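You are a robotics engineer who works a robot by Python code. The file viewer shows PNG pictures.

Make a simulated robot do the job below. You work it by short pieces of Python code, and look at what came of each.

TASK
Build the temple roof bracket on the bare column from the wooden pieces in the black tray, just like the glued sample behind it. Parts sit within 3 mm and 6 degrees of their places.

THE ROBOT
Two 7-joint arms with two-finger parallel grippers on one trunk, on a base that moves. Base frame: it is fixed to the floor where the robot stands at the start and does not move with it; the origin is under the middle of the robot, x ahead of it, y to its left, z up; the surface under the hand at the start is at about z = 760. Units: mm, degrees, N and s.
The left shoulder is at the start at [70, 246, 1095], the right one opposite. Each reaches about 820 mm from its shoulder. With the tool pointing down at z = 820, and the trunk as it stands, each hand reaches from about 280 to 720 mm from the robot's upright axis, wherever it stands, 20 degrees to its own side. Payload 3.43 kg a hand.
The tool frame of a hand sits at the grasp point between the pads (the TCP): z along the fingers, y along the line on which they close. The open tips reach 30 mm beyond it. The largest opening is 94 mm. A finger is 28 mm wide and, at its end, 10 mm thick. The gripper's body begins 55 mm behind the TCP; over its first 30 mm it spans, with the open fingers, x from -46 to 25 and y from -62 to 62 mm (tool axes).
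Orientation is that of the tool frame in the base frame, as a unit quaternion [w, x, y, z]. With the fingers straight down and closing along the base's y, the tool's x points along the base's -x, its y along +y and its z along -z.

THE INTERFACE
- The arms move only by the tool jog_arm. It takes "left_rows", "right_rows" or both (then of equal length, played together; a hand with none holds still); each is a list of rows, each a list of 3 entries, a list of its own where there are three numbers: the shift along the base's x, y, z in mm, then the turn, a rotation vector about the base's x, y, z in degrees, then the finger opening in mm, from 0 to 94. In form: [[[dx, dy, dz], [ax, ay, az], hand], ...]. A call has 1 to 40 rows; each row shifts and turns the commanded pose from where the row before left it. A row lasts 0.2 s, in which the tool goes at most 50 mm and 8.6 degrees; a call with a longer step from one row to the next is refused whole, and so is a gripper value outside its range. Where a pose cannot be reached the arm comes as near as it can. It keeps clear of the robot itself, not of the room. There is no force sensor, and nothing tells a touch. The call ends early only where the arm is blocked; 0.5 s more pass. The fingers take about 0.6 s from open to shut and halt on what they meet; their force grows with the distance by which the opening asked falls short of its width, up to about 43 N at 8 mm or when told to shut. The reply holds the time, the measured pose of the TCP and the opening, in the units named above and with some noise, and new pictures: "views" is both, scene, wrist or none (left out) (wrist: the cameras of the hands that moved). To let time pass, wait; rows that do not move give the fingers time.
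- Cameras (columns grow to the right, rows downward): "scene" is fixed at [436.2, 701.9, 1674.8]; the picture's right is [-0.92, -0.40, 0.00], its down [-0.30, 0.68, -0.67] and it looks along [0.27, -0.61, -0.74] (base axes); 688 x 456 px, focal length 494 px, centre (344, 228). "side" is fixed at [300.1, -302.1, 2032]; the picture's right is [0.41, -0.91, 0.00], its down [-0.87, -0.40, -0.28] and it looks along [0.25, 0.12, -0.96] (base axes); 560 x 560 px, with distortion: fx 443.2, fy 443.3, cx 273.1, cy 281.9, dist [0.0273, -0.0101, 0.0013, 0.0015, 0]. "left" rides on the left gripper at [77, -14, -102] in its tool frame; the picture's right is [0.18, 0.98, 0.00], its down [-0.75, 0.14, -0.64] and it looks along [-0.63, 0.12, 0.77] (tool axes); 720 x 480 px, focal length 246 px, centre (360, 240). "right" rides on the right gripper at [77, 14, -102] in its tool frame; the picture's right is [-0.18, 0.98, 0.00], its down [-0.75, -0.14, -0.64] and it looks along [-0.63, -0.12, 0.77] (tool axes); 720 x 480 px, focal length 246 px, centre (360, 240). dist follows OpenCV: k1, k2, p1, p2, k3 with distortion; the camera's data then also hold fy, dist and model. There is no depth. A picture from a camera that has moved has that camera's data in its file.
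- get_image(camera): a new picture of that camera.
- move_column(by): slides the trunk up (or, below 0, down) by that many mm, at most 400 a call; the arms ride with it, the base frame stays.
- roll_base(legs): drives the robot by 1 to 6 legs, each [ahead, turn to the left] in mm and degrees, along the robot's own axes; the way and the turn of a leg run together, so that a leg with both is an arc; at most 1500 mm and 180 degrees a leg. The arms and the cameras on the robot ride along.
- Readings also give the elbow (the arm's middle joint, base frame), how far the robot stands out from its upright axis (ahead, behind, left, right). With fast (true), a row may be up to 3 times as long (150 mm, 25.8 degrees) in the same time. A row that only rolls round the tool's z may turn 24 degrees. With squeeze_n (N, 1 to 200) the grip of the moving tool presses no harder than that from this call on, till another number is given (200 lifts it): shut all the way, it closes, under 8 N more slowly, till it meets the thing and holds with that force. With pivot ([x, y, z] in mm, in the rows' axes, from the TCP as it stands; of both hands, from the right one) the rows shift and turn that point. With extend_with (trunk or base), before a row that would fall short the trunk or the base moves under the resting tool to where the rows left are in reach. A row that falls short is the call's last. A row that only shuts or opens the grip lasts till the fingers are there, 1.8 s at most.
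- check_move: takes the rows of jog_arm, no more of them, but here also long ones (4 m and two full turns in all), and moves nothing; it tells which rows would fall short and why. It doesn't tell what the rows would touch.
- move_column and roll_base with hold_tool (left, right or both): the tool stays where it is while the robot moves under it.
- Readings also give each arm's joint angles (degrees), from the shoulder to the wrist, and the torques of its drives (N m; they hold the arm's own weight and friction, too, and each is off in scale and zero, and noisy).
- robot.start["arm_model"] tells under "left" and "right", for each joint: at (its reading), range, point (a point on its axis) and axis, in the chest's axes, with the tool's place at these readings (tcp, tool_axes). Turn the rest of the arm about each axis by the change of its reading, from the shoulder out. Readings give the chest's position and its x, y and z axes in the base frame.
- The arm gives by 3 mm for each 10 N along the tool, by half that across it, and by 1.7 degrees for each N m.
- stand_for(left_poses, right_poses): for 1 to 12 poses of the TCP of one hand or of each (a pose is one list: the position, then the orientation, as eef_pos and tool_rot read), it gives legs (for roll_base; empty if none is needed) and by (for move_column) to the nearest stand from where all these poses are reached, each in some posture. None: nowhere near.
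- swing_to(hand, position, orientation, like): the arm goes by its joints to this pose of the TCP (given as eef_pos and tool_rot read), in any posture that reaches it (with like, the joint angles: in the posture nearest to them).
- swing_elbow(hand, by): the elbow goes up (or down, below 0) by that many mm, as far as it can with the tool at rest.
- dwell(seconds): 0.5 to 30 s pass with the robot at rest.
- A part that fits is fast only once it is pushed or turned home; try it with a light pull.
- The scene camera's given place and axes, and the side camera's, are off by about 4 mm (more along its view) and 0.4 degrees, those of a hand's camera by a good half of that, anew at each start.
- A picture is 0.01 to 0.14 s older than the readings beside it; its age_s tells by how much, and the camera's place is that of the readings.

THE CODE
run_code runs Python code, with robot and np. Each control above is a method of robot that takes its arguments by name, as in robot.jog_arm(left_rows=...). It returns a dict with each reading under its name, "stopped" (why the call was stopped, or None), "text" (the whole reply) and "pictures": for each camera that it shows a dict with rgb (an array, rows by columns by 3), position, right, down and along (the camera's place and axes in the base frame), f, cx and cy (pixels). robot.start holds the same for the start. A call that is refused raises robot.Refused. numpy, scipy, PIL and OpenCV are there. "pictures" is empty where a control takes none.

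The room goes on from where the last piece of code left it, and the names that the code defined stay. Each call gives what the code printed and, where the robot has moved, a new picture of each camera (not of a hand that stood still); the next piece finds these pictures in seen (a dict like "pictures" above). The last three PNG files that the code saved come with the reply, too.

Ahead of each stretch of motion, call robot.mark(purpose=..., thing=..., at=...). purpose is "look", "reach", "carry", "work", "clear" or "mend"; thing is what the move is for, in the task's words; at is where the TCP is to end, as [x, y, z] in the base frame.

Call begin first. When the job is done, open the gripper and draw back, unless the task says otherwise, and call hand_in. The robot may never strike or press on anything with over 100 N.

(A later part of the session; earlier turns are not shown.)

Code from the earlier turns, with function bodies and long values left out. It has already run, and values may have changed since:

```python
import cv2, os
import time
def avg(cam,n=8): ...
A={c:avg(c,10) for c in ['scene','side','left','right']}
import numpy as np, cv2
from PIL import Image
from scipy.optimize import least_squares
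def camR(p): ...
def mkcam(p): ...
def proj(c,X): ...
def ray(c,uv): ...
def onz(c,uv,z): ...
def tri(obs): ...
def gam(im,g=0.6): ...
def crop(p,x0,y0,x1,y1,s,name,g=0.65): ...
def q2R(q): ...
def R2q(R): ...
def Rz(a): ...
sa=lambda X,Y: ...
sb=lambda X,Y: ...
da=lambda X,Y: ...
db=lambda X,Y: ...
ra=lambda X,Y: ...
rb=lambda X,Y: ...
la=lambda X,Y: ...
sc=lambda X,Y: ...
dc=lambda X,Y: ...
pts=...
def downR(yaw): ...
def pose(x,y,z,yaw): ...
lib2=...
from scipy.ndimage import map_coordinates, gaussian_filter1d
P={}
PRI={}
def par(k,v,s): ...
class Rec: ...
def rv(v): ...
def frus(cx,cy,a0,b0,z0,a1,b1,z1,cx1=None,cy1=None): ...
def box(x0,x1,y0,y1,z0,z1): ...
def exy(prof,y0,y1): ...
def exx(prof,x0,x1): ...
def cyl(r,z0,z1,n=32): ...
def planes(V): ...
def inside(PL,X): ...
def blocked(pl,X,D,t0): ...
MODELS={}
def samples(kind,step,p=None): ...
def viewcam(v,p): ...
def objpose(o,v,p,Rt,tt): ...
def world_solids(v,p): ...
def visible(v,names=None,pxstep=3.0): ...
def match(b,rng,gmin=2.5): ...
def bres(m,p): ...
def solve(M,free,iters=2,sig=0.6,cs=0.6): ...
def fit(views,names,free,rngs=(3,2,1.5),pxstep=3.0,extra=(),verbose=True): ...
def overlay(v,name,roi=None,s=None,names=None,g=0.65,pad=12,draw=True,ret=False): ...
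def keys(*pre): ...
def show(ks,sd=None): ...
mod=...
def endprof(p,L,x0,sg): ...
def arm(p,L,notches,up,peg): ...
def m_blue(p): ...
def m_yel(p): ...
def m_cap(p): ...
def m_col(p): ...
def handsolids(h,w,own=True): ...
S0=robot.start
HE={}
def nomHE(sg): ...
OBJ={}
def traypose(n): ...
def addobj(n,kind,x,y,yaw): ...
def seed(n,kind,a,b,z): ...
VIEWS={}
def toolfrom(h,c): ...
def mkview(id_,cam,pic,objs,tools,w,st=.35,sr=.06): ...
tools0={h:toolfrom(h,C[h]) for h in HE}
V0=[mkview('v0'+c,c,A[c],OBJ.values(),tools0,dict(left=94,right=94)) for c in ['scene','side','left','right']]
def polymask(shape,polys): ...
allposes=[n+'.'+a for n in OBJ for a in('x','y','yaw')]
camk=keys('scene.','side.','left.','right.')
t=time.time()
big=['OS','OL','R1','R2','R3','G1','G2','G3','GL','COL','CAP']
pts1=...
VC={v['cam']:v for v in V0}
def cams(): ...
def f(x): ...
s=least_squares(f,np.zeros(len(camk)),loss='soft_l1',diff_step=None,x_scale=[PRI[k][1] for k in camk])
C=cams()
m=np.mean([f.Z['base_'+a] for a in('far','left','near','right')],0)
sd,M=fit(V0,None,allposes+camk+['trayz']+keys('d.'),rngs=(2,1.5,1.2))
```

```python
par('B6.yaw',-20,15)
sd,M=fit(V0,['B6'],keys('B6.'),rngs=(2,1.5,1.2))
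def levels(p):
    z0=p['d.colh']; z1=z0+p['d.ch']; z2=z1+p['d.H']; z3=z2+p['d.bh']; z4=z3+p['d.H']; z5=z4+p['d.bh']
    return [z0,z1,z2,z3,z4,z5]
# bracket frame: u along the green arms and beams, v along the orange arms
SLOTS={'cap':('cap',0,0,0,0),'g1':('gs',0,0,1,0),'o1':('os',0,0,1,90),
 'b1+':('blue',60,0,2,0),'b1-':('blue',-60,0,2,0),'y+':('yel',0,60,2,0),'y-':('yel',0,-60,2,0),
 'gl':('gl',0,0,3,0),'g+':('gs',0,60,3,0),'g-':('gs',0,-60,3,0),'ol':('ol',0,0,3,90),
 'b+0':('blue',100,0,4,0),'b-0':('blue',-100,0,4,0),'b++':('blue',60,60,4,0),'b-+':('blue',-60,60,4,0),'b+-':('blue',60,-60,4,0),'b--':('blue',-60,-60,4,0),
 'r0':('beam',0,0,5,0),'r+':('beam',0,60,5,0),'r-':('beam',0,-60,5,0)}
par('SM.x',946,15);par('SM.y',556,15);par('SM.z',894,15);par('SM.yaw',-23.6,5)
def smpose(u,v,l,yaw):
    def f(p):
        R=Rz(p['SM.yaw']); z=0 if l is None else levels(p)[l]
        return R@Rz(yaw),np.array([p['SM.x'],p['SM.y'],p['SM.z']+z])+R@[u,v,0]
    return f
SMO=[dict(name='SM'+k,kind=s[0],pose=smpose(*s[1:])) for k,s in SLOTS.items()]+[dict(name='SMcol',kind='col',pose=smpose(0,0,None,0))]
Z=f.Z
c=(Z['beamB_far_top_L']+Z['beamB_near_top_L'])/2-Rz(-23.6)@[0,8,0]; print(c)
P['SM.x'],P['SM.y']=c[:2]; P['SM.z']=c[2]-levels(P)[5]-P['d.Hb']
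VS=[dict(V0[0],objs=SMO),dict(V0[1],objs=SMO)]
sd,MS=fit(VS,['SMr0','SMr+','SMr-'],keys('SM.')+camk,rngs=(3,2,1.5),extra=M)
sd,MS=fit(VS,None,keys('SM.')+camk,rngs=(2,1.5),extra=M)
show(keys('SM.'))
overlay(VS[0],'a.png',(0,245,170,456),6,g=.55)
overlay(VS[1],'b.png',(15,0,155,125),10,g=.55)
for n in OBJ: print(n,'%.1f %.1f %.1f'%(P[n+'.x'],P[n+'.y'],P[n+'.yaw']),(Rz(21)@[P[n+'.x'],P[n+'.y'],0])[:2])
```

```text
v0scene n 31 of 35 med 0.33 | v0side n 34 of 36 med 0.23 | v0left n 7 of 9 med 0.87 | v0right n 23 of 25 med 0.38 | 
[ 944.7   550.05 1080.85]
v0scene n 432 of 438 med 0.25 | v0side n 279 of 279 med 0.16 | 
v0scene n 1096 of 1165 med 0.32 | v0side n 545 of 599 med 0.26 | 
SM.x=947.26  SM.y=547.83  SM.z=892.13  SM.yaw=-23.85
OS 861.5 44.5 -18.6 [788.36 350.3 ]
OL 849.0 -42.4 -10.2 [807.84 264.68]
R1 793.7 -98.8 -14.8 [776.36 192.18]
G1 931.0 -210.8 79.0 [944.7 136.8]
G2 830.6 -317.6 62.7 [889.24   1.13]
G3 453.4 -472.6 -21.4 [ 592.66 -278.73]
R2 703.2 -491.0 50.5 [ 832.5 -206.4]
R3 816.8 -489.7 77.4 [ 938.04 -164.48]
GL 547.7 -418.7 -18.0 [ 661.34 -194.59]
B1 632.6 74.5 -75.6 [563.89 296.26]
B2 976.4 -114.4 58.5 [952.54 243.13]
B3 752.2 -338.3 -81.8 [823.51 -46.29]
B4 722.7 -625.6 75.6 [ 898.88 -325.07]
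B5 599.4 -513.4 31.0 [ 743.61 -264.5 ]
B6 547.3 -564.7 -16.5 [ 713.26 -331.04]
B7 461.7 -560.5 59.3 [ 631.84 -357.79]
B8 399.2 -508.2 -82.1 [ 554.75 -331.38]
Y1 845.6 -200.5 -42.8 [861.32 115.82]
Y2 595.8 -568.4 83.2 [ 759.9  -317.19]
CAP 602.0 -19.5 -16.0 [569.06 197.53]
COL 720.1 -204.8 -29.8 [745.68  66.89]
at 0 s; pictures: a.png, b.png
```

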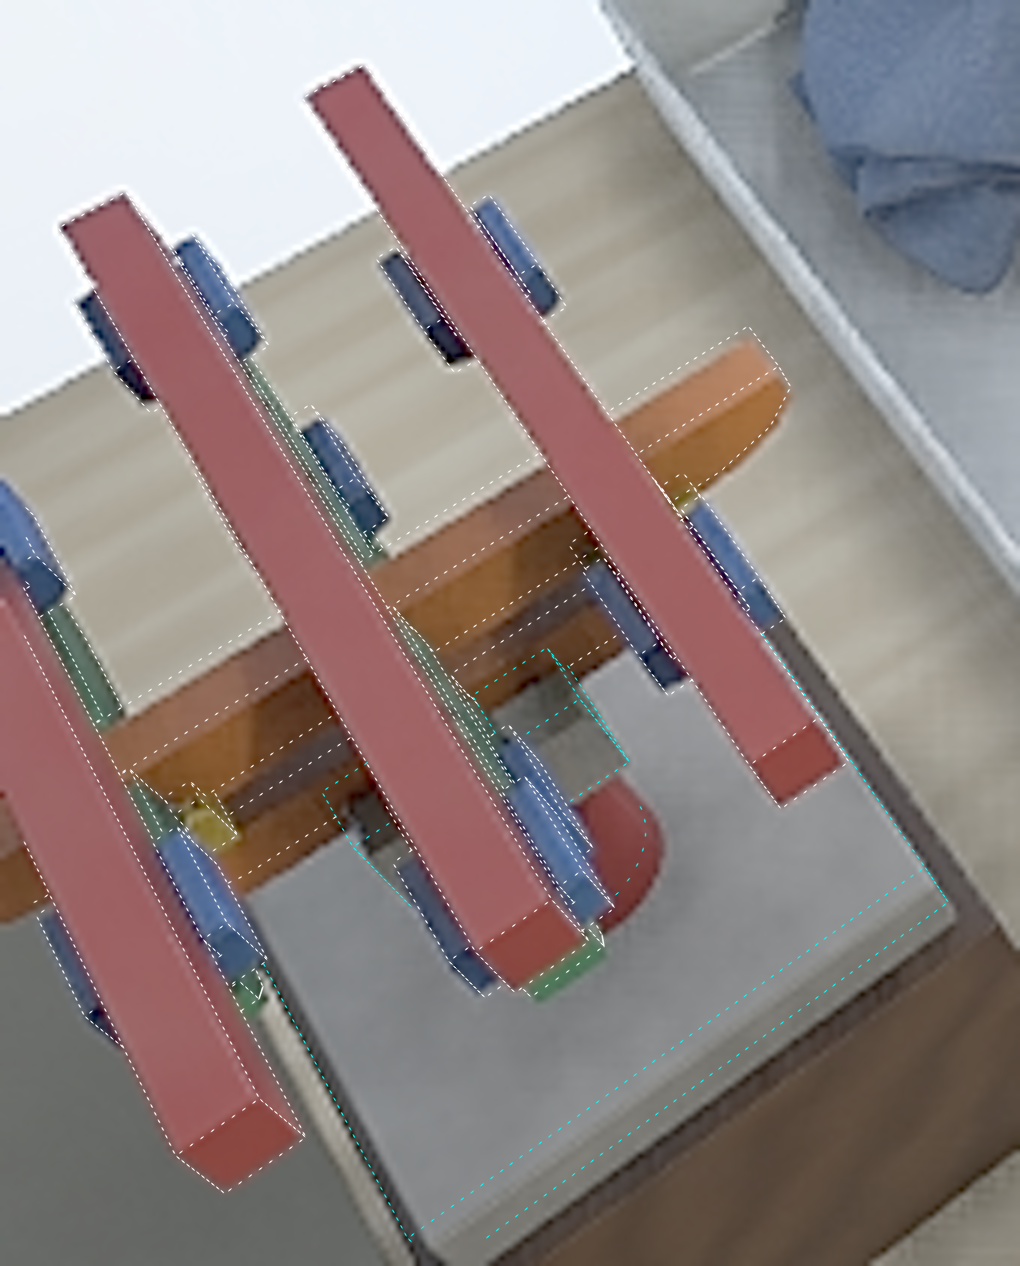

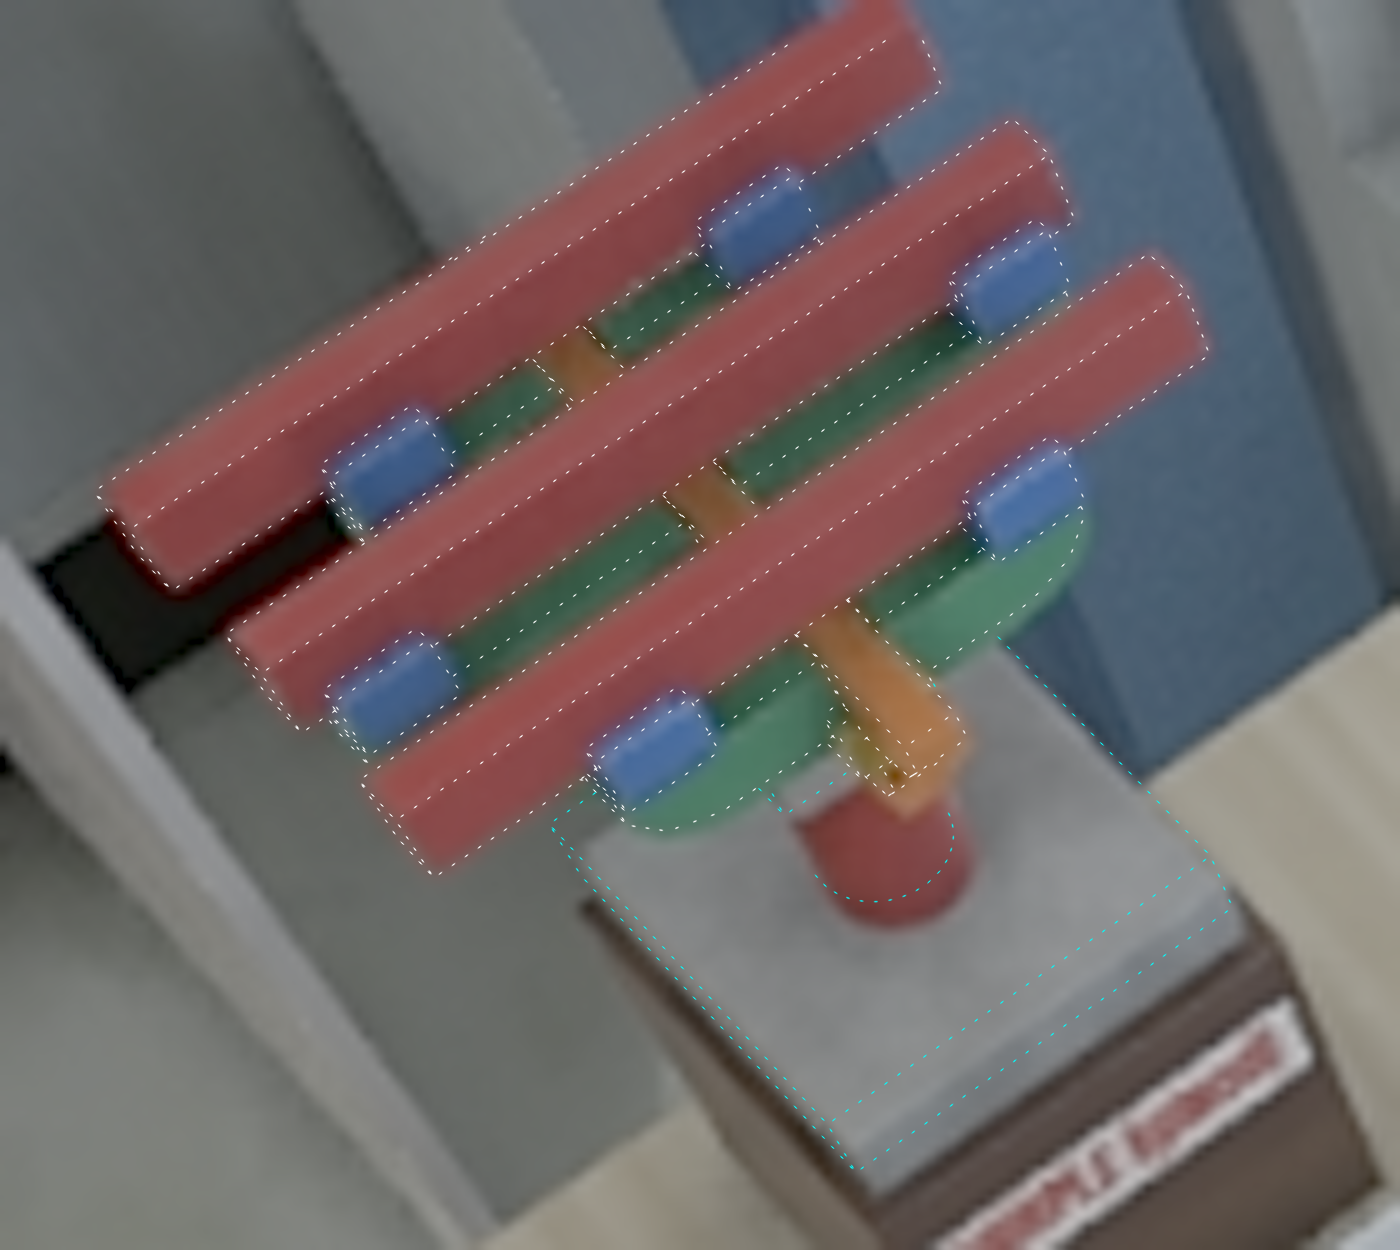

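```python
for i,z in enumerate([80,103,127,140,164,177]): par('SM.l%d'%i,z,3)
P['SM.z']-=11; PRI['SM.z']=(P['SM.z'],10)
def smpose(u,v,l,yaw):
    def f(p):
        R=Rz(p['SM.yaw']); z=0 if l is None else p['SM.l%d'%l]
        return R@Rz(yaw),np.array([p['SM.x'],p['SM.y'],p['SM.z']+z])+R@[u,v,0]
    return f
SMO=[dict(name='SM'+k,kind=s[0],pose=smpose(*s[1:])) for k,s in SLOTS.items()]+[dict(name='SMcol',kind='col',pose=smpose(0,0,None,0))]
VS=[dict(V0[0],objs=SMO),dict(V0[1],objs=SMO)]
Psave=dict(P)
sd,MS=fit(VS,None,keys('SM.'),rngs=(2,1.5))
dk=['d.'+k for k in 'W H Wb Hb ba bb bh be ch ce pz Lb Ls Ll Lo e'.split()]
sd,MS=fit(VS,None,keys('SM.')+dk+['scene.a','scene.b','scene.c'],rngs=(1.5,1.2,1.2))
show(keys('SM.')+dk,sd)
overlay(VS[0],'a.png',(0,245,170,456),6,g=.55)
overlay(VS[1],'b.png',(15,0,155,125),10,g=.55)
Psm=dict(P); P.update(Psave)
```

```text
v0scene n 1156 of 1168 med 0.30 | v0side n 595 of 613 med 0.22 | 
v0scene n 1144 of 1196 med 0.18 | v0side n 584 of 618 med 0.21 | 
SM.x=948.96(0.33)  SM.y=548.47(0.44)  SM.z=878.68(0.74)  SM.yaw=-23.93(0.06)  SM.l0=82.89(1.45)  SM.l1=102.90(0.55)  SM.l2=127.54(0.80)  SM.l3=140.81(0.48)  SM.l4=165.72(0.68)  SM.l5=179.29(0.47)  d.W=15.66(0.20)  d.H=23.21(0.35)  d.Wb=15.91(0.09)  d.Hb=20.81(0.25)  d.ba=30.45(0.49)  d.bb=29.91(0.17)  d.bh=10.79(1.29)  d.be=7.92(1.27)  d.ch=21.52(2.26)  d.ce=11.52(2.26)  d.pz=20.74(0.43)  d.Lb=251.09(0.45)  d.Ls=150.50(1.15)  d.Ll=230.86(0.88)  d.Lo=210.70(1.16)  d.e=9.56(0.74)
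at 0 s; pictures: a.png, b.png
```

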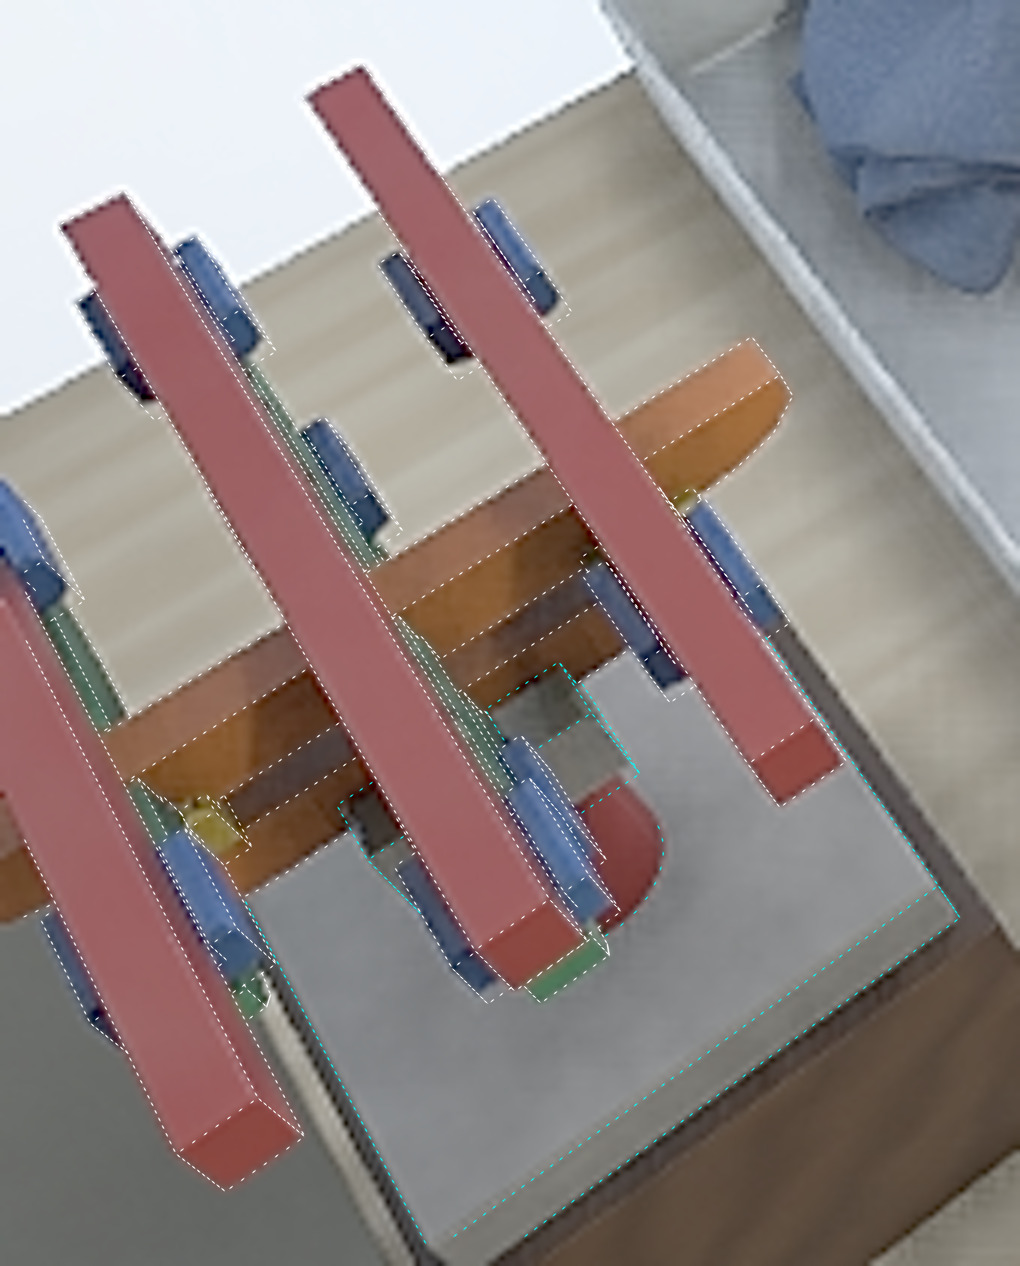

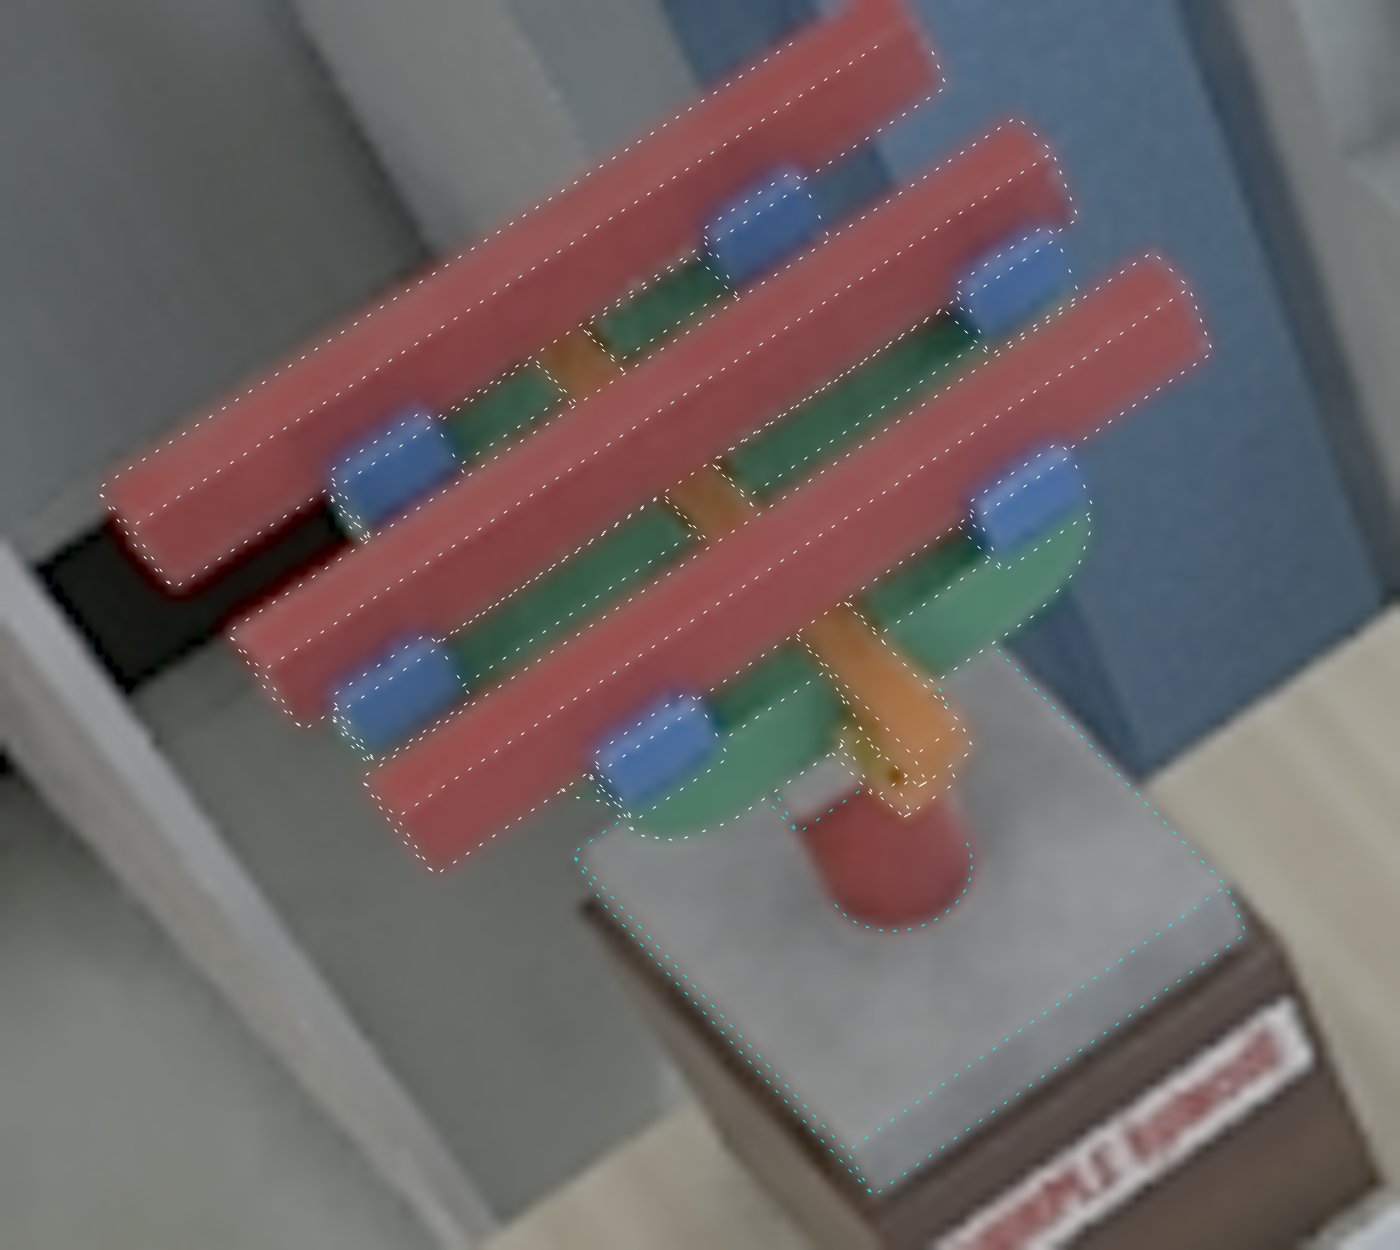

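```python
crop(A['right'],140,150,590,390,3,'a.png',0.7)
crop(A['left'],130,150,580,390,3,'b.png',0.7)
# overlay a grid of the left tool's x-z plane on the scene picture
c=viewcam(V0[0],P)[0]; Rt,tt=tools0['left']
x0,y0,x1,y1=500,60,660,260; s=6
im=gam(cv2.resize(A['scene']['rgb'][y0:y1,x0:x1],None,fx=s,fy=s,interpolation=cv2.INTER_CUBIC),.65).copy()
def L(im,c,a,b,col,o,s):
    q=((proj(c,np.array([a,b]))-o)*s).astype(int); cv2.line(im,tuple(q[0].tolist()),tuple(q[1].tolist()),col,1,cv2.LINE_AA)
for V in handsolids('left',94):
    V=V@Rt.T+tt; n=len(V)//2
    for i in range(n):
        for a,b in[(i,(i+1)%n),(n+i,n+(i+1)%n),(i,n+i)]: L(im,c,V[a],V[b],(0,255,0),[x0,y0],s)
for z in(-100,-135,-190,-240):
    for r in (45,):
        V=cyl(r,z,z,24)[:24]@Rt.T+tt
        for i in range(24): L(im,c,V[i],V[(i+1)%24],(255,255,0),[x0,y0],s)
Image.fromarray(im).save('c.png')
```

```text
at 0 s; pictures: a.png, b.png, c.png
```

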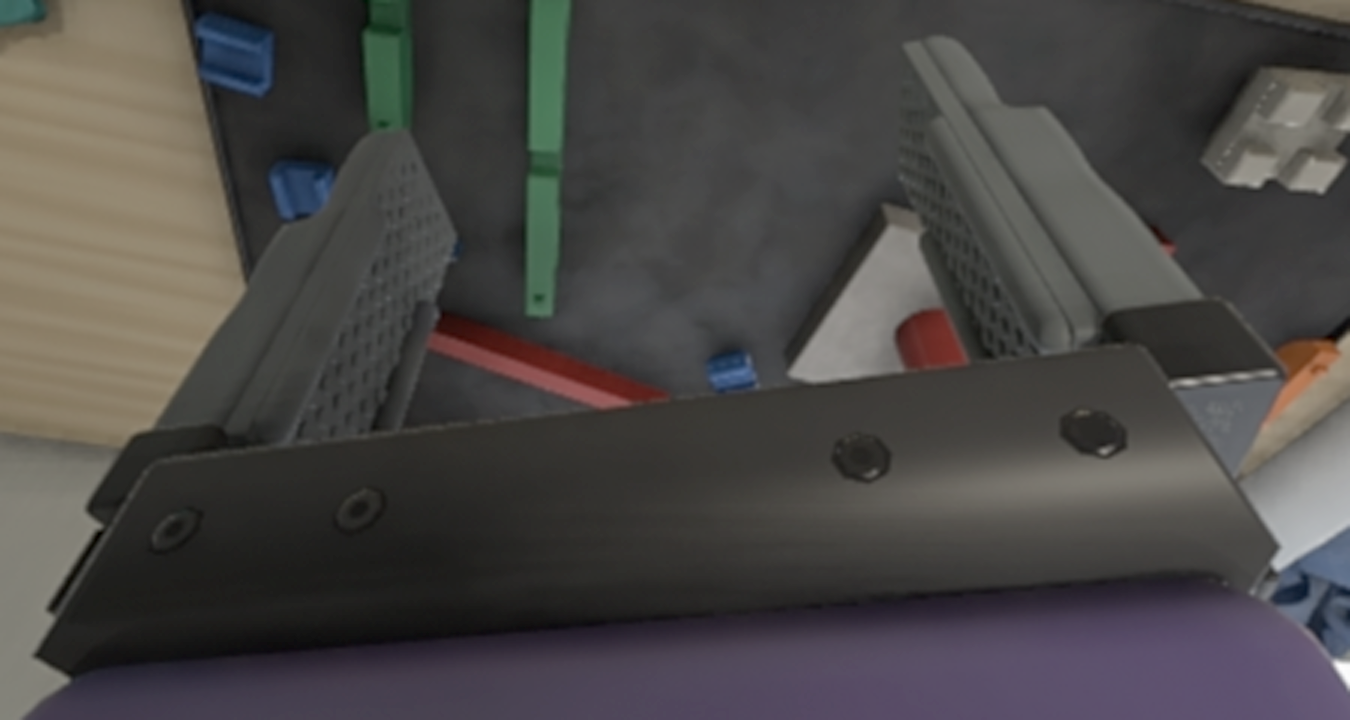

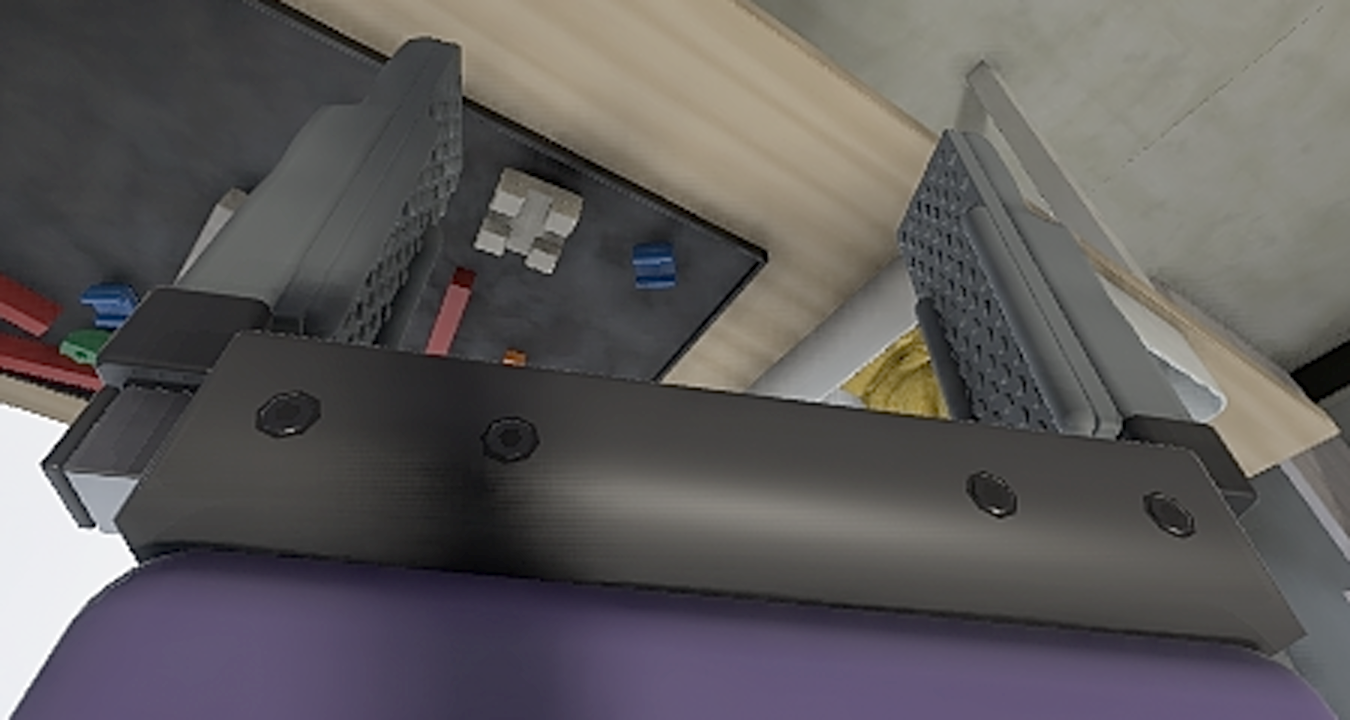

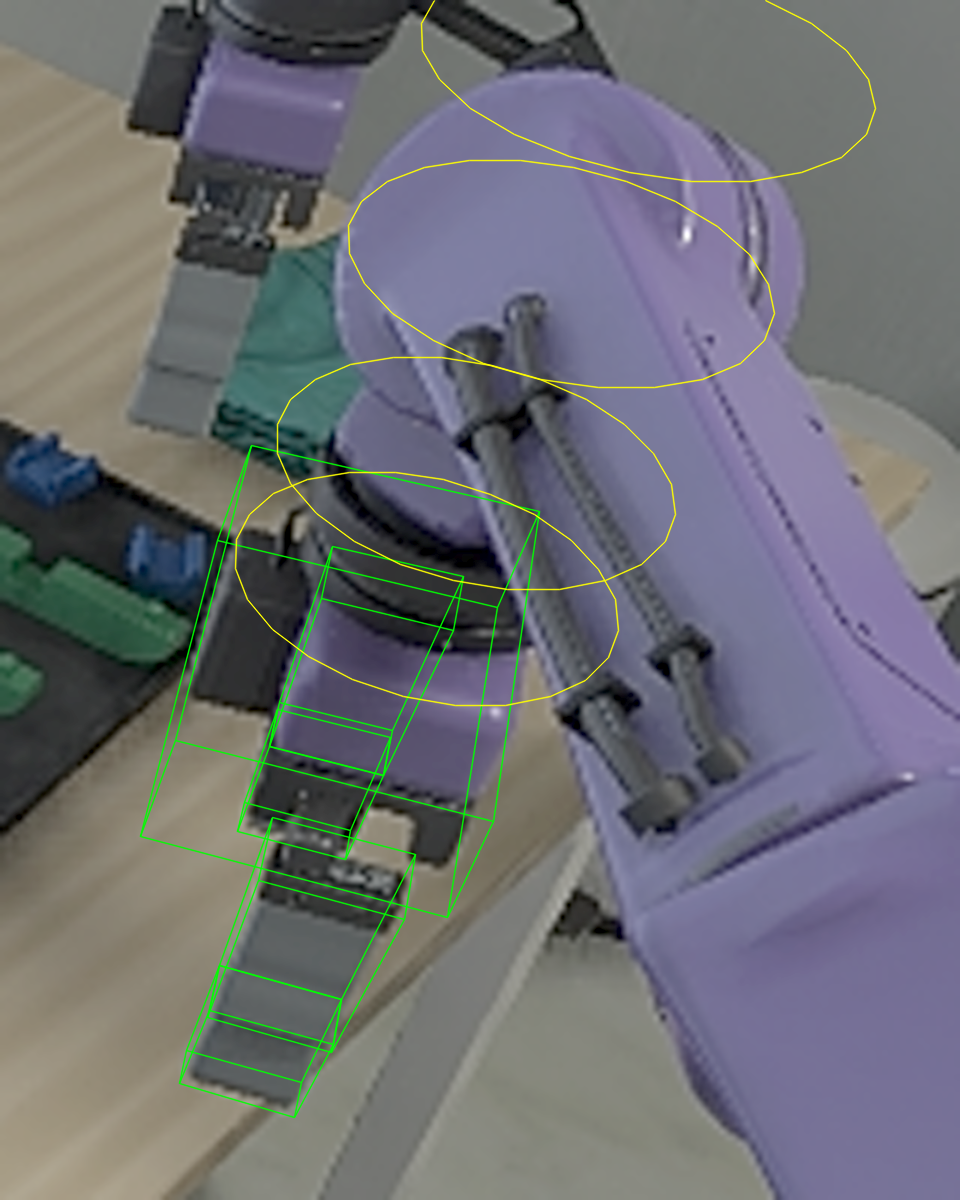

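```python
def toolcam(h,p=None):
    p=P if p is None else p
    Rc,tc=HE[h]; c=dict(C[h]); c['R']=Rc@rv([p[h+'.a'],p[h+'.b'],p[h+'.c']]); c['t']=tc+np.array([p[h+'.x'],p[h+'.y'],p[h+'.z']]); return c
def onax(c,uv,ax,val):
    d=ray(c,np.array(uv,float)); return c['t']+d*(val-c['t'][ax])/d[ax]
cr=toolcam('right'); cl=toolcam('left')
fr=lambda X,Y:(140+X/3,150+Y/3); fl=lambda X,Y:(130+X/3,150+Y/3)
print('pad corners R',onax(cr,fr(411,130),1,-47),onax(cr,fr(455,240),1,-47),onax(cr,fr(904,44),1,47),onax(cr,fr(900,175),1,47))
print('pad corners L',onax(cl,fl(461,44),1,-47),onax(cl,fl(463,172),1,-47),onax(cl,fl(948,130),1,47),onax(cl,fl(897,238),1,47))
print('R outline',[onax(cr,fr(*u),0,14) for u in[(904,44),(945,35),(965,50),(1003,104),(1045,107),(1090,168),(1150,235),(1203,298),(1230,300),(1283,370),(1105,322),(935,118),(1050,340)]])
print('R outline2',[onax(cr,fr(*u),0,14) for u in[(411,130),(370,133),(340,170),(315,215),(285,225),(240,310),(160,428),(135,435),(88,512)]])
print('L outline',[onax(cl,fl(*u),0,14) for u in[(461,44),(420,36),(400,48),(362,102),(320,107),(270,178),(178,285),(152,287),(98,360)]])
print('plate',[onax(cr,fr(*u),0,25) for u in[(152,462),(1145,345),(1280,547),(35,655)]],[onax(cl,fl(*u),0,25) for u in[(240,333),(1200,450),(1305,635),(113,522)]])
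crop(A['right'],420,150,560,280,9,'a.png',0.7)
crop(A['left'],400,180,540,310,9,'b.png',0.6)
```

```text
pad corners R [ 15.59 -47.    25.91] [ -9.96 -47.    23.3 ] [16.3  47.   24.81] [-12.01  47.    25.2 ]
pad corners L [ 13.77 -47.    31.44] [-15.09 -47.    31.45] [16.89 47.   23.88] [-10.25  47.    24.48]
R outline [array([14.  , 48.25, 29.61]), array([14.  , 55.87, 30.4 ]), array([14.  , 57.23, 23.12]), array([14.  , 56.8 ,  2.92]), array([14.  , 62.01,  0.1 ]), array([ 14.  ,  61.28, -17.04]), array([ 14.  ,  61.72, -32.08]), array([ 14.  ,  61.74, -43.29]), array([ 14.  ,  64.02, -44.07]), array([ 14.  ,  63.34, -53.96]), array([ 14.  ,  50.98, -44.96]), array([14.  , 46.18,  2.01]), array([ 14.  ,  44.7 , -46.54])]
R outline2 [array([ 14.  , -48.57,  29.21]), array([ 14.  , -57.93,  31.04]), array([ 14.  , -59.69,  17.55]), array([ 14.  , -59.13,   2.79]), array([ 14.  , -64.09,   1.09]), array([ 14.  , -62.19, -20.88]), array([ 14.  , -62.95, -42.84]), array([ 14.  , -66.11, -43.49]), array([ 14.  , -65.48, -54.59])]
L outline [array([ 14.  , -46.88,  30.96]), array([ 14.  , -54.52,  31.36]), array([ 14.  , -56.33,  25.14]), array([ 14.  , -56.1 ,   4.38]), array([ 14.  , -61.23,   0.9 ]), array([ 14.  , -60.34, -18.94]), array([ 14.  , -60.94, -40.92]), array([ 14.  , -63.23, -41.73]), array([ 14.  , -62.57, -52.56])]
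plate [array([ 25.  , -47.9 , -57.68]), array([ 25.  ,  46.42, -58.12]), array([ 25.  ,  46.07, -76.66]), array([ 25.  , -47.54, -76.41])] [array([ 25.  , -45.33, -56.48]), array([ 25.  ,  48.55, -56.25]), array([ 25.  ,  47.3 , -75.05]), array([ 25.  , -45.45, -74.97])]
at 0 s; pictures: a.png, b.png
```

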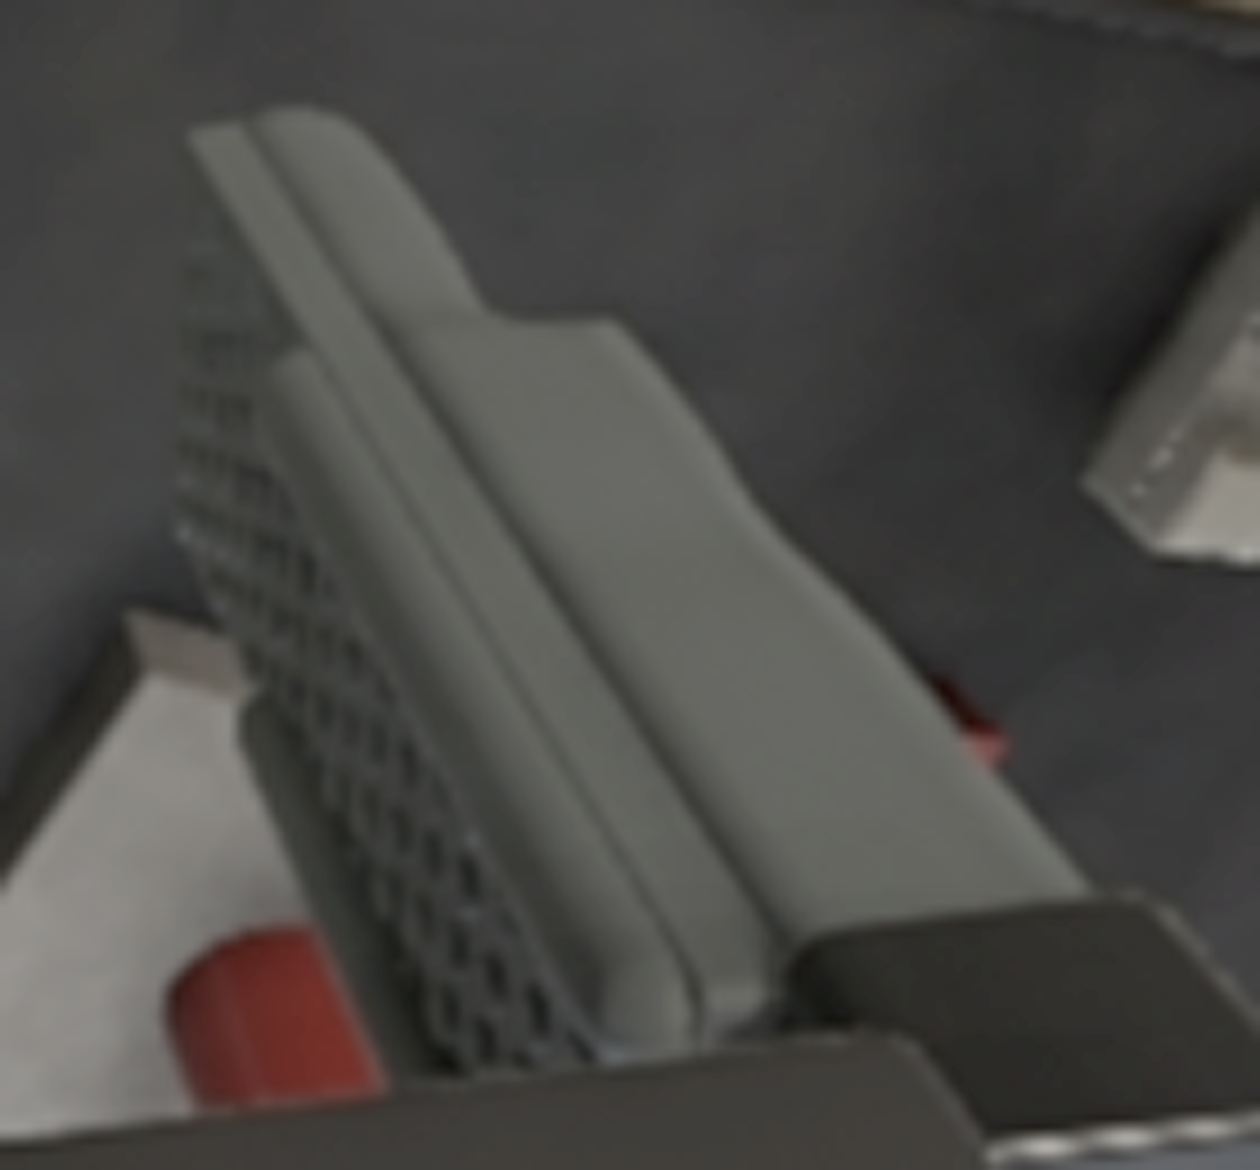

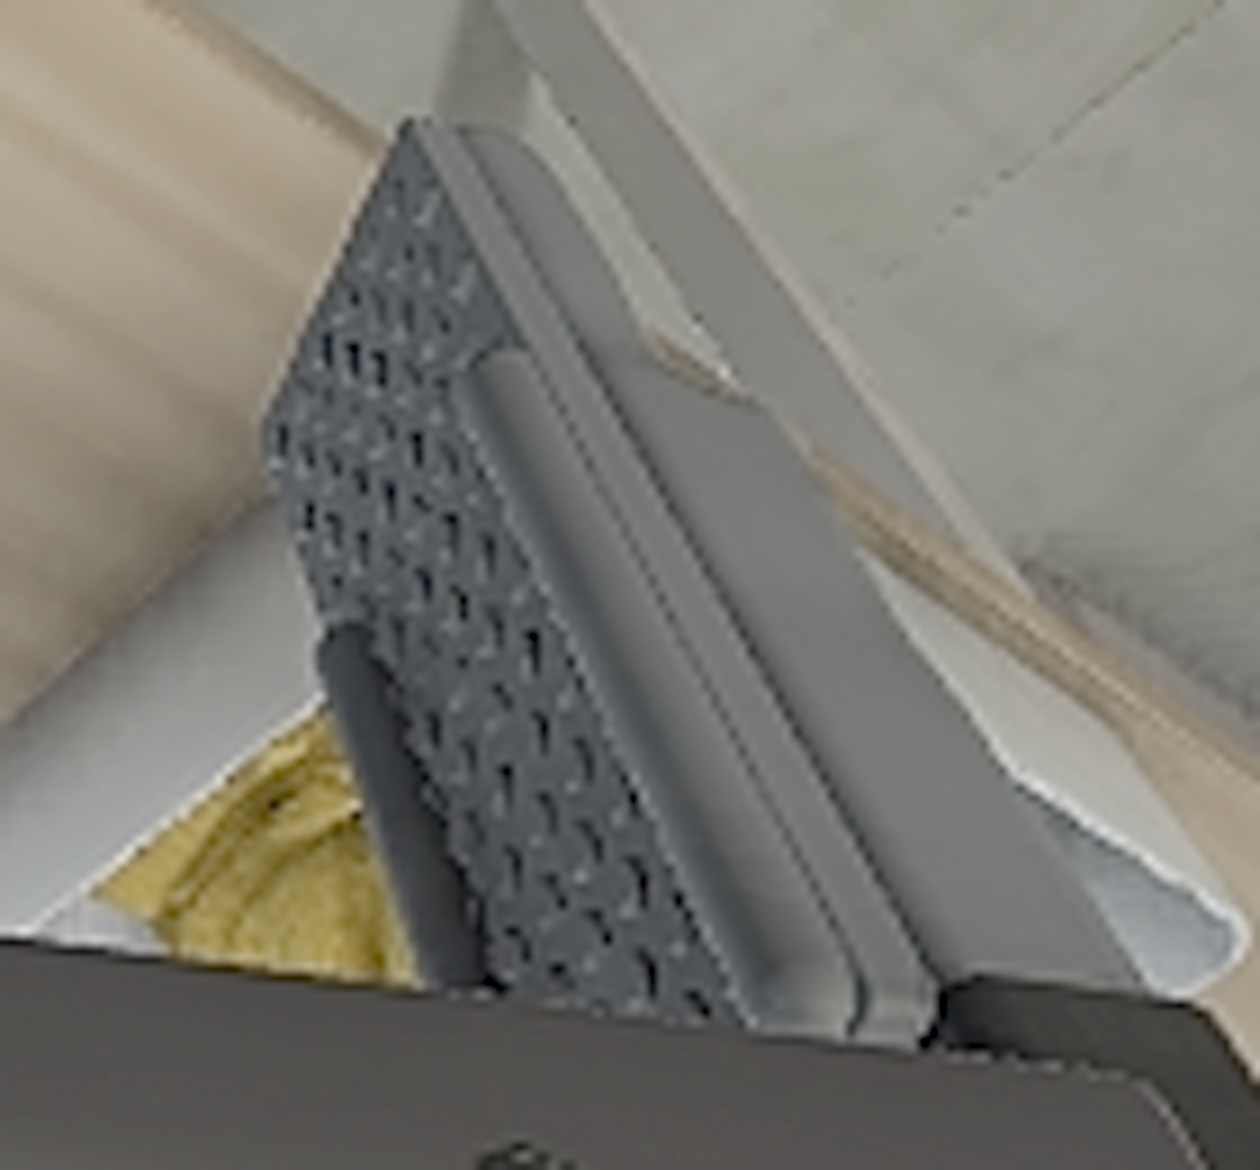

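```python
kin = r'''
AM=robot.start['arm_model']
def fk(h,q,full=False):
    m=AM[h]; R=np.eye(3); t=np.zeros(3); pts=[];axs=[]
    for i in range(7):
        a=np.array(m['axis'][i]); a=a/np.linalg.norm(a); p=np.array(m['point'][i])
        pts.append(R@p+t); axs.append(R@a)
        Ri=rv(a*(q[i]-m['at'][i])); t=R@(p-Ri@p)+t; R=R@Ri
    T=np.array(m['tool_axes']).T; u,_,vt=np.linalg.svd(T); T=u@vt
    if full: return R@T,R@np.array(m['tcp'])+t,np.array(pts),np.array(axs)
    return R@T,R@np.array(m['tcp'])+t
'''
open('kin.py','w').write(kin); exec(kin)
for h in('left','right'):
    R,t,pts_,axs=fk(h,AM[h]['at'],True); print(h,np.linalg.norm(pts_[3]-pts_[1]),np.linalg.norm(pts_[5]-pts_[1]),np.linalg.norm(pts_[5]-pts_[3]))
    q=list(AM[h]['at'])
    for e in(2,20,40,60,144):
        q[3]=e; _,_,pp,_=fk(h,q,True); print(e,round(np.linalg.norm(pp[5]-pp[1])),end='; ')
    print()
p0=np.array(S0['right_eef_pos'])
t=time.time()
r=robot.check_move(right_rows=[[[100,0,-240],[0,0,0],60]]); print({k:v for k,v in r.items() if k!='pictures'},time.time()-t)
r=robot.check_move(right_rows=[[[300,0,-240],[0,0,0],60]]); print(r['text'])
r=robot.check_move(right_rows=[[[-200,0,-240],[0,0,0],60]]); print(r['text'])
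r=robot.check_move(right_rows=[[[0,0,-240],[0,0,90],60],[[0,0,0],[0,0,90],60]]); print(r['text'])
r=robot.check_move(right_rows=[[[0,0,-240],[0,0,-90],60],[[0,0,0],[0,0,-90],60]]); print(r['text'])
r=robot.check_move(left_rows=[[[100,50,-240],[0,0,90],60],[[0,0,0],[0,0,90],60]]); print(r['text'])
r=robot.check_move(left_rows=[[[100,50,-240],[0,0,-90],60],[[0,0,0],[0,0,-90],60]]); print(r['text'])
```

```text
left 291.0314931412063 397.8538173751761 335.7318126123886
2 625; 20 625; 40 607; 60 570; 144 253; 
right 291.00644322763713 385.2546300824949 335.7583357118629
2 625; 20 625; 40 607; 60 570; 144 253; 
{'stopped': None, 'text': 'every row is in reach', 'every row is in reach': ''} 0.2994801998138428
right hand would fall short: row 1 (row 1: the arm is stretched; short by 44.0 mm and 0.0 degrees; no clear posture reaches the last pose from here; it does with the base 100.0 mm ahead and 0.0 to the left; it does with the tool turned by [0.0, -30.0, 0.0] degrees about the base axes; with extend_with the robot looks for a place from which the rows are in reach)
right hand would fall short: row 1 (row 1: joint 4 at its end (1 is at the shoulder); short by 138.0 mm and 0.0 degrees; the last pose is in reach with the trunk moved by 100.0 mm; with extend_with the robot looks for a place from which the rows are in reach)
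every row is in reach
every row is in reach
every row is in reach
left hand would fall short: row 1, 2 (row 1: joint 7 at its end (1 is at the shoulder); short by 151.0 mm and 52.0 degrees; another posture of the arm reaches the last pose; with extend_with the robot looks for a place from which the rows are in reach)
at 0 s; pictures: scene, side
```

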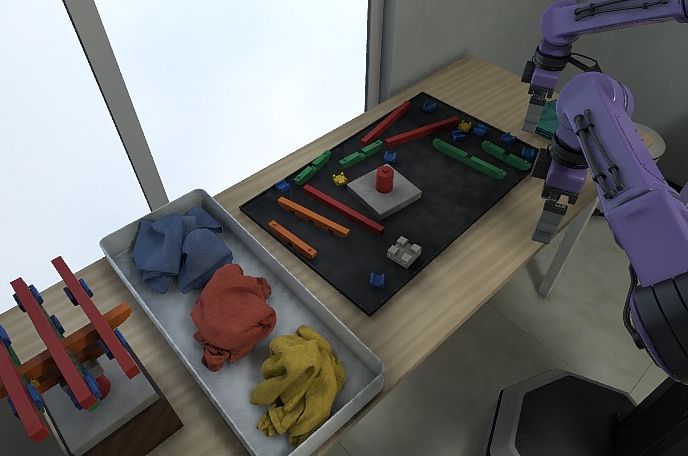

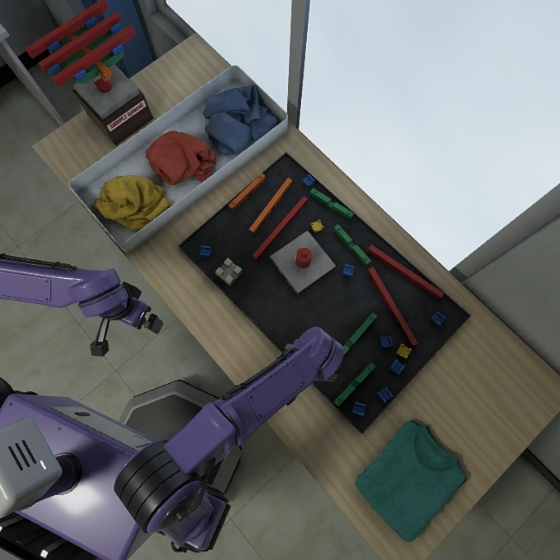

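```python
pos={n:np.array([P[n+'.x'],P[n+'.y']]) for n in OBJ}
arm_of=dict(CAP='l',OS='l',OL='l',R1='l',G1='l',B1='l',B2='l',Y1='l',G2='r',G3='r',GL='r',B3='r',B4='r',B5='r',B6='r',B7='r',B8='r',Y2='r',R2='r',R3='r')
def dists(X,Y,hd,T):
    out={}
    for n,a in arm_of.items():
        sh=np.array([X,Y])+(Rz(hd)@[70,246 if a=='l' else -246,0])[:2]; d=np.linalg.norm(pos[n]-sh)
        zg=805 if n!='CAP' else 812
        out[n]=(np.hypot(d,1095+T-zg-190),np.hypot(d,1095+T-zg-190-50))
    return out
best=[]
for X in range(240,420,10):
  for Y in range(-200,80,10):
    for hd in range(-40,1,3):
      if (Rz(21)@[X,Y,0])[0]>370: continue
      for T in range(40,166,20):
        d=dists(X,Y,hd,T); m=min(min((v[1]-253)*.6,(625-v[0])) for v in d.values())
        best.append((m,X,Y,hd,T))
best.sort(reverse=True)
for b in best[:8]: print(b,(Rz(21)@[b[1],b[2],0])[:2])
print({k:np.round(v).tolist() for k,v in dists(*best[0][1:]).items()})
cs=cams()
print('chest',[onax(cs['side'],(u/4,240+v/4),1,y) for u,v,y in[(35,620,170),(275,630,170)]], [onax(cs['side'],(u/4,240+v/4),0,120) for u,v in[(35,620),(275,630),(205,668),(420,697),(530,865)]])
print('mast',[onz(cs['scene'],np.array([450+u/3,v/3]),z) for u,v in[(490,1240),(490,1360),(520,1250)] for z in (200,260)], onz(cs['scene'],np.array([450+145/3,1180/3]),200))
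```

```text
(np.float64(8.982369543630682), 310, -110, -22, 160) [328.83   8.4 ]
(np.float64(8.516477357222925), 320, -110, -19, 160) [338.17  11.98]
(np.float64(8.064203158145688), 310, -100, -22, 160) [325.25  17.74]
(np.float64(7.38816783379226), 320, -120, -19, 160) [341.75   2.65]
(np.float64(6.948457336922274), 300, -120, -22, 160) [323.08  -4.52]
(np.float64(6.714337617696503), 310, -130, -19, 160) [336.   -10.27]
(np.float64(6.701495591196976), 330, -100, -19, 160) [343.92  24.9 ]
(np.float64(6.618702599932692), 310, -120, -22, 160) [332.41  -0.94]
{'CAP': [308.0, 268.0], 'OS': [475.0, 449.0], 'OL': [481.0, 456.0], 'R1': [459.0, 433.0], 'G1': [612.0, 592.0], 'B1': [309.0, 268.0], 'B2': [608.0, 588.0], 'Y1': [544.0, 522.0], 'G2': [608.0, 589.0], 'G3': [329.0, 291.0], 'GL': [375.0, 342.0], 'B3': [537.0, 515.0], 'B4': [574.0, 553.0], 'B5': [436.0, 408.0], 'B6': [422.0, 393.0], 'B7': [372.0, 338.0], 'B8': [319.0, 280.0], 'Y2': [455.0, 429.0], 'R2': [510.0, 487.0], 'R3': [607.0, 587.0]}
chest [array([ 122.36,  170.  , 1156.05]), array([124.7, 170. , 902.9])] [array([ 120.  ,  176.26, 1144.42]), array([120.  , 182.65, 872.56]), array([ 120.  ,  122.79, 1070.83]), array([120.  ,  83.26, 860.94]), array([ 120.  ,  -94.03, 1145.61])]
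mast [array([ -62.29, -153.11,  200.  ]), array([ -42.09, -118.05,  260.  ]), array([-69.08, -31.28, 200.  ]), array([-48.6 ,  -1.19, 260.  ]), array([ -90.17, -154.14,  200.  ]), array([ -68.83, -119.04,  260.  ])] [266.12 -80.18 200.  ]
at 0 s; pictures: none, as the robot has not moved
```

```python
def emu(h,seq,X=315,Y=-103,hd=-21,T=150):
    p=np.array(S0[h+'_eef_pos']); yaw=0; rows=[]
    for x,y,z,a in seq:
        q=Rz(-hd)@[x-X,y-Y,z-T]; rows.append([(q-p).tolist(),[0,0,a-hd-yaw],50]); p=q; yaw=a-hd
    r=robot.check_move(**{h+'_rows':rows}); print(h,r['text'][:600])
def W(n,z,a): return (pos[n][0],pos[n][1],z,a)
col=lambda z,a:(720,-205,z,a)
emu('left',[W('CAP',860,74),W('CAP',812,74),W('CAP',840,74),col(930,60),col(885,60),col(930,60),W('OS',860,161),W('OS',805,161),W('OS',900,161),col(950,150),W('B1',850,104),W('B1',800,104),W('B1',850,104),col(970,60),W('Y1',860,137),W('Y1',800,137)])
emu('left',[W('Y1',900,137),W('G1',860,79),W('G1',805,79),W('G1',960,79),col(1000,60),W('OL',860,170),W('OL',800,170),W('OL',980,170),col(1000,150),W('B2',860,58),W('B2',800,58),W('B2',980,58),col(1030,60),W('R1',900,165),W('R1',800,165)])
emu('right',[W('G3',860,-21),W('G3',805,-21),W('G3',840,-21),col(950,60),W('B3',860,98),W('B3',800,98),W('B3',950,98),col(970,60),W('Y2',860,83),W('Y2',800,83),W('GL',860,-18),W('GL',800,-18),col(1000,60),W('G2',860,63),W('G2',800,63),W('G2',960,63)])
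emu('right',[W('B8',850,-82),W('B8',800,-82),W('B8',840,-82),col(1020,-120),W('B8',850,98),W('B8',800,98),W('B7',850,59),W('B7',800,59),W('B4',850,76),W('B4',800,76),W('R3',850,77),W('R3',800,77),W('R3',1000,77),col(1040,60),(750,-257,1040,60),(690,-153,1040,60)])
```

```text
left left hand would fall short: row 1 (row 1: joint 4 at its end (1 is at the shoulder); short by 191.0 mm and 43.0 degrees; another posture of the arm reaches the last pose; with extend_with the robot looks for a place from which the rows are in reach)
left every row is in reach
right right hand would fall short: row 4, 8 (row 4: the arm would meet the robot's body; short by 223.0 mm and 45.0 degrees; another posture of the arm reaches the last pose; with extend_with the robot looks for a place from which the rows are in reach)
right right hand would fall short: row 4, 5, 14, 16 (row 4: the arm would meet the other arm; short by 80.0 mm and 7.0 degrees; the last pose is in reach with the trunk moved by 100.0 mm; with extend_with the robot looks for a place from which the rows are in reach)
at 0 s; pictures: scene, side
```

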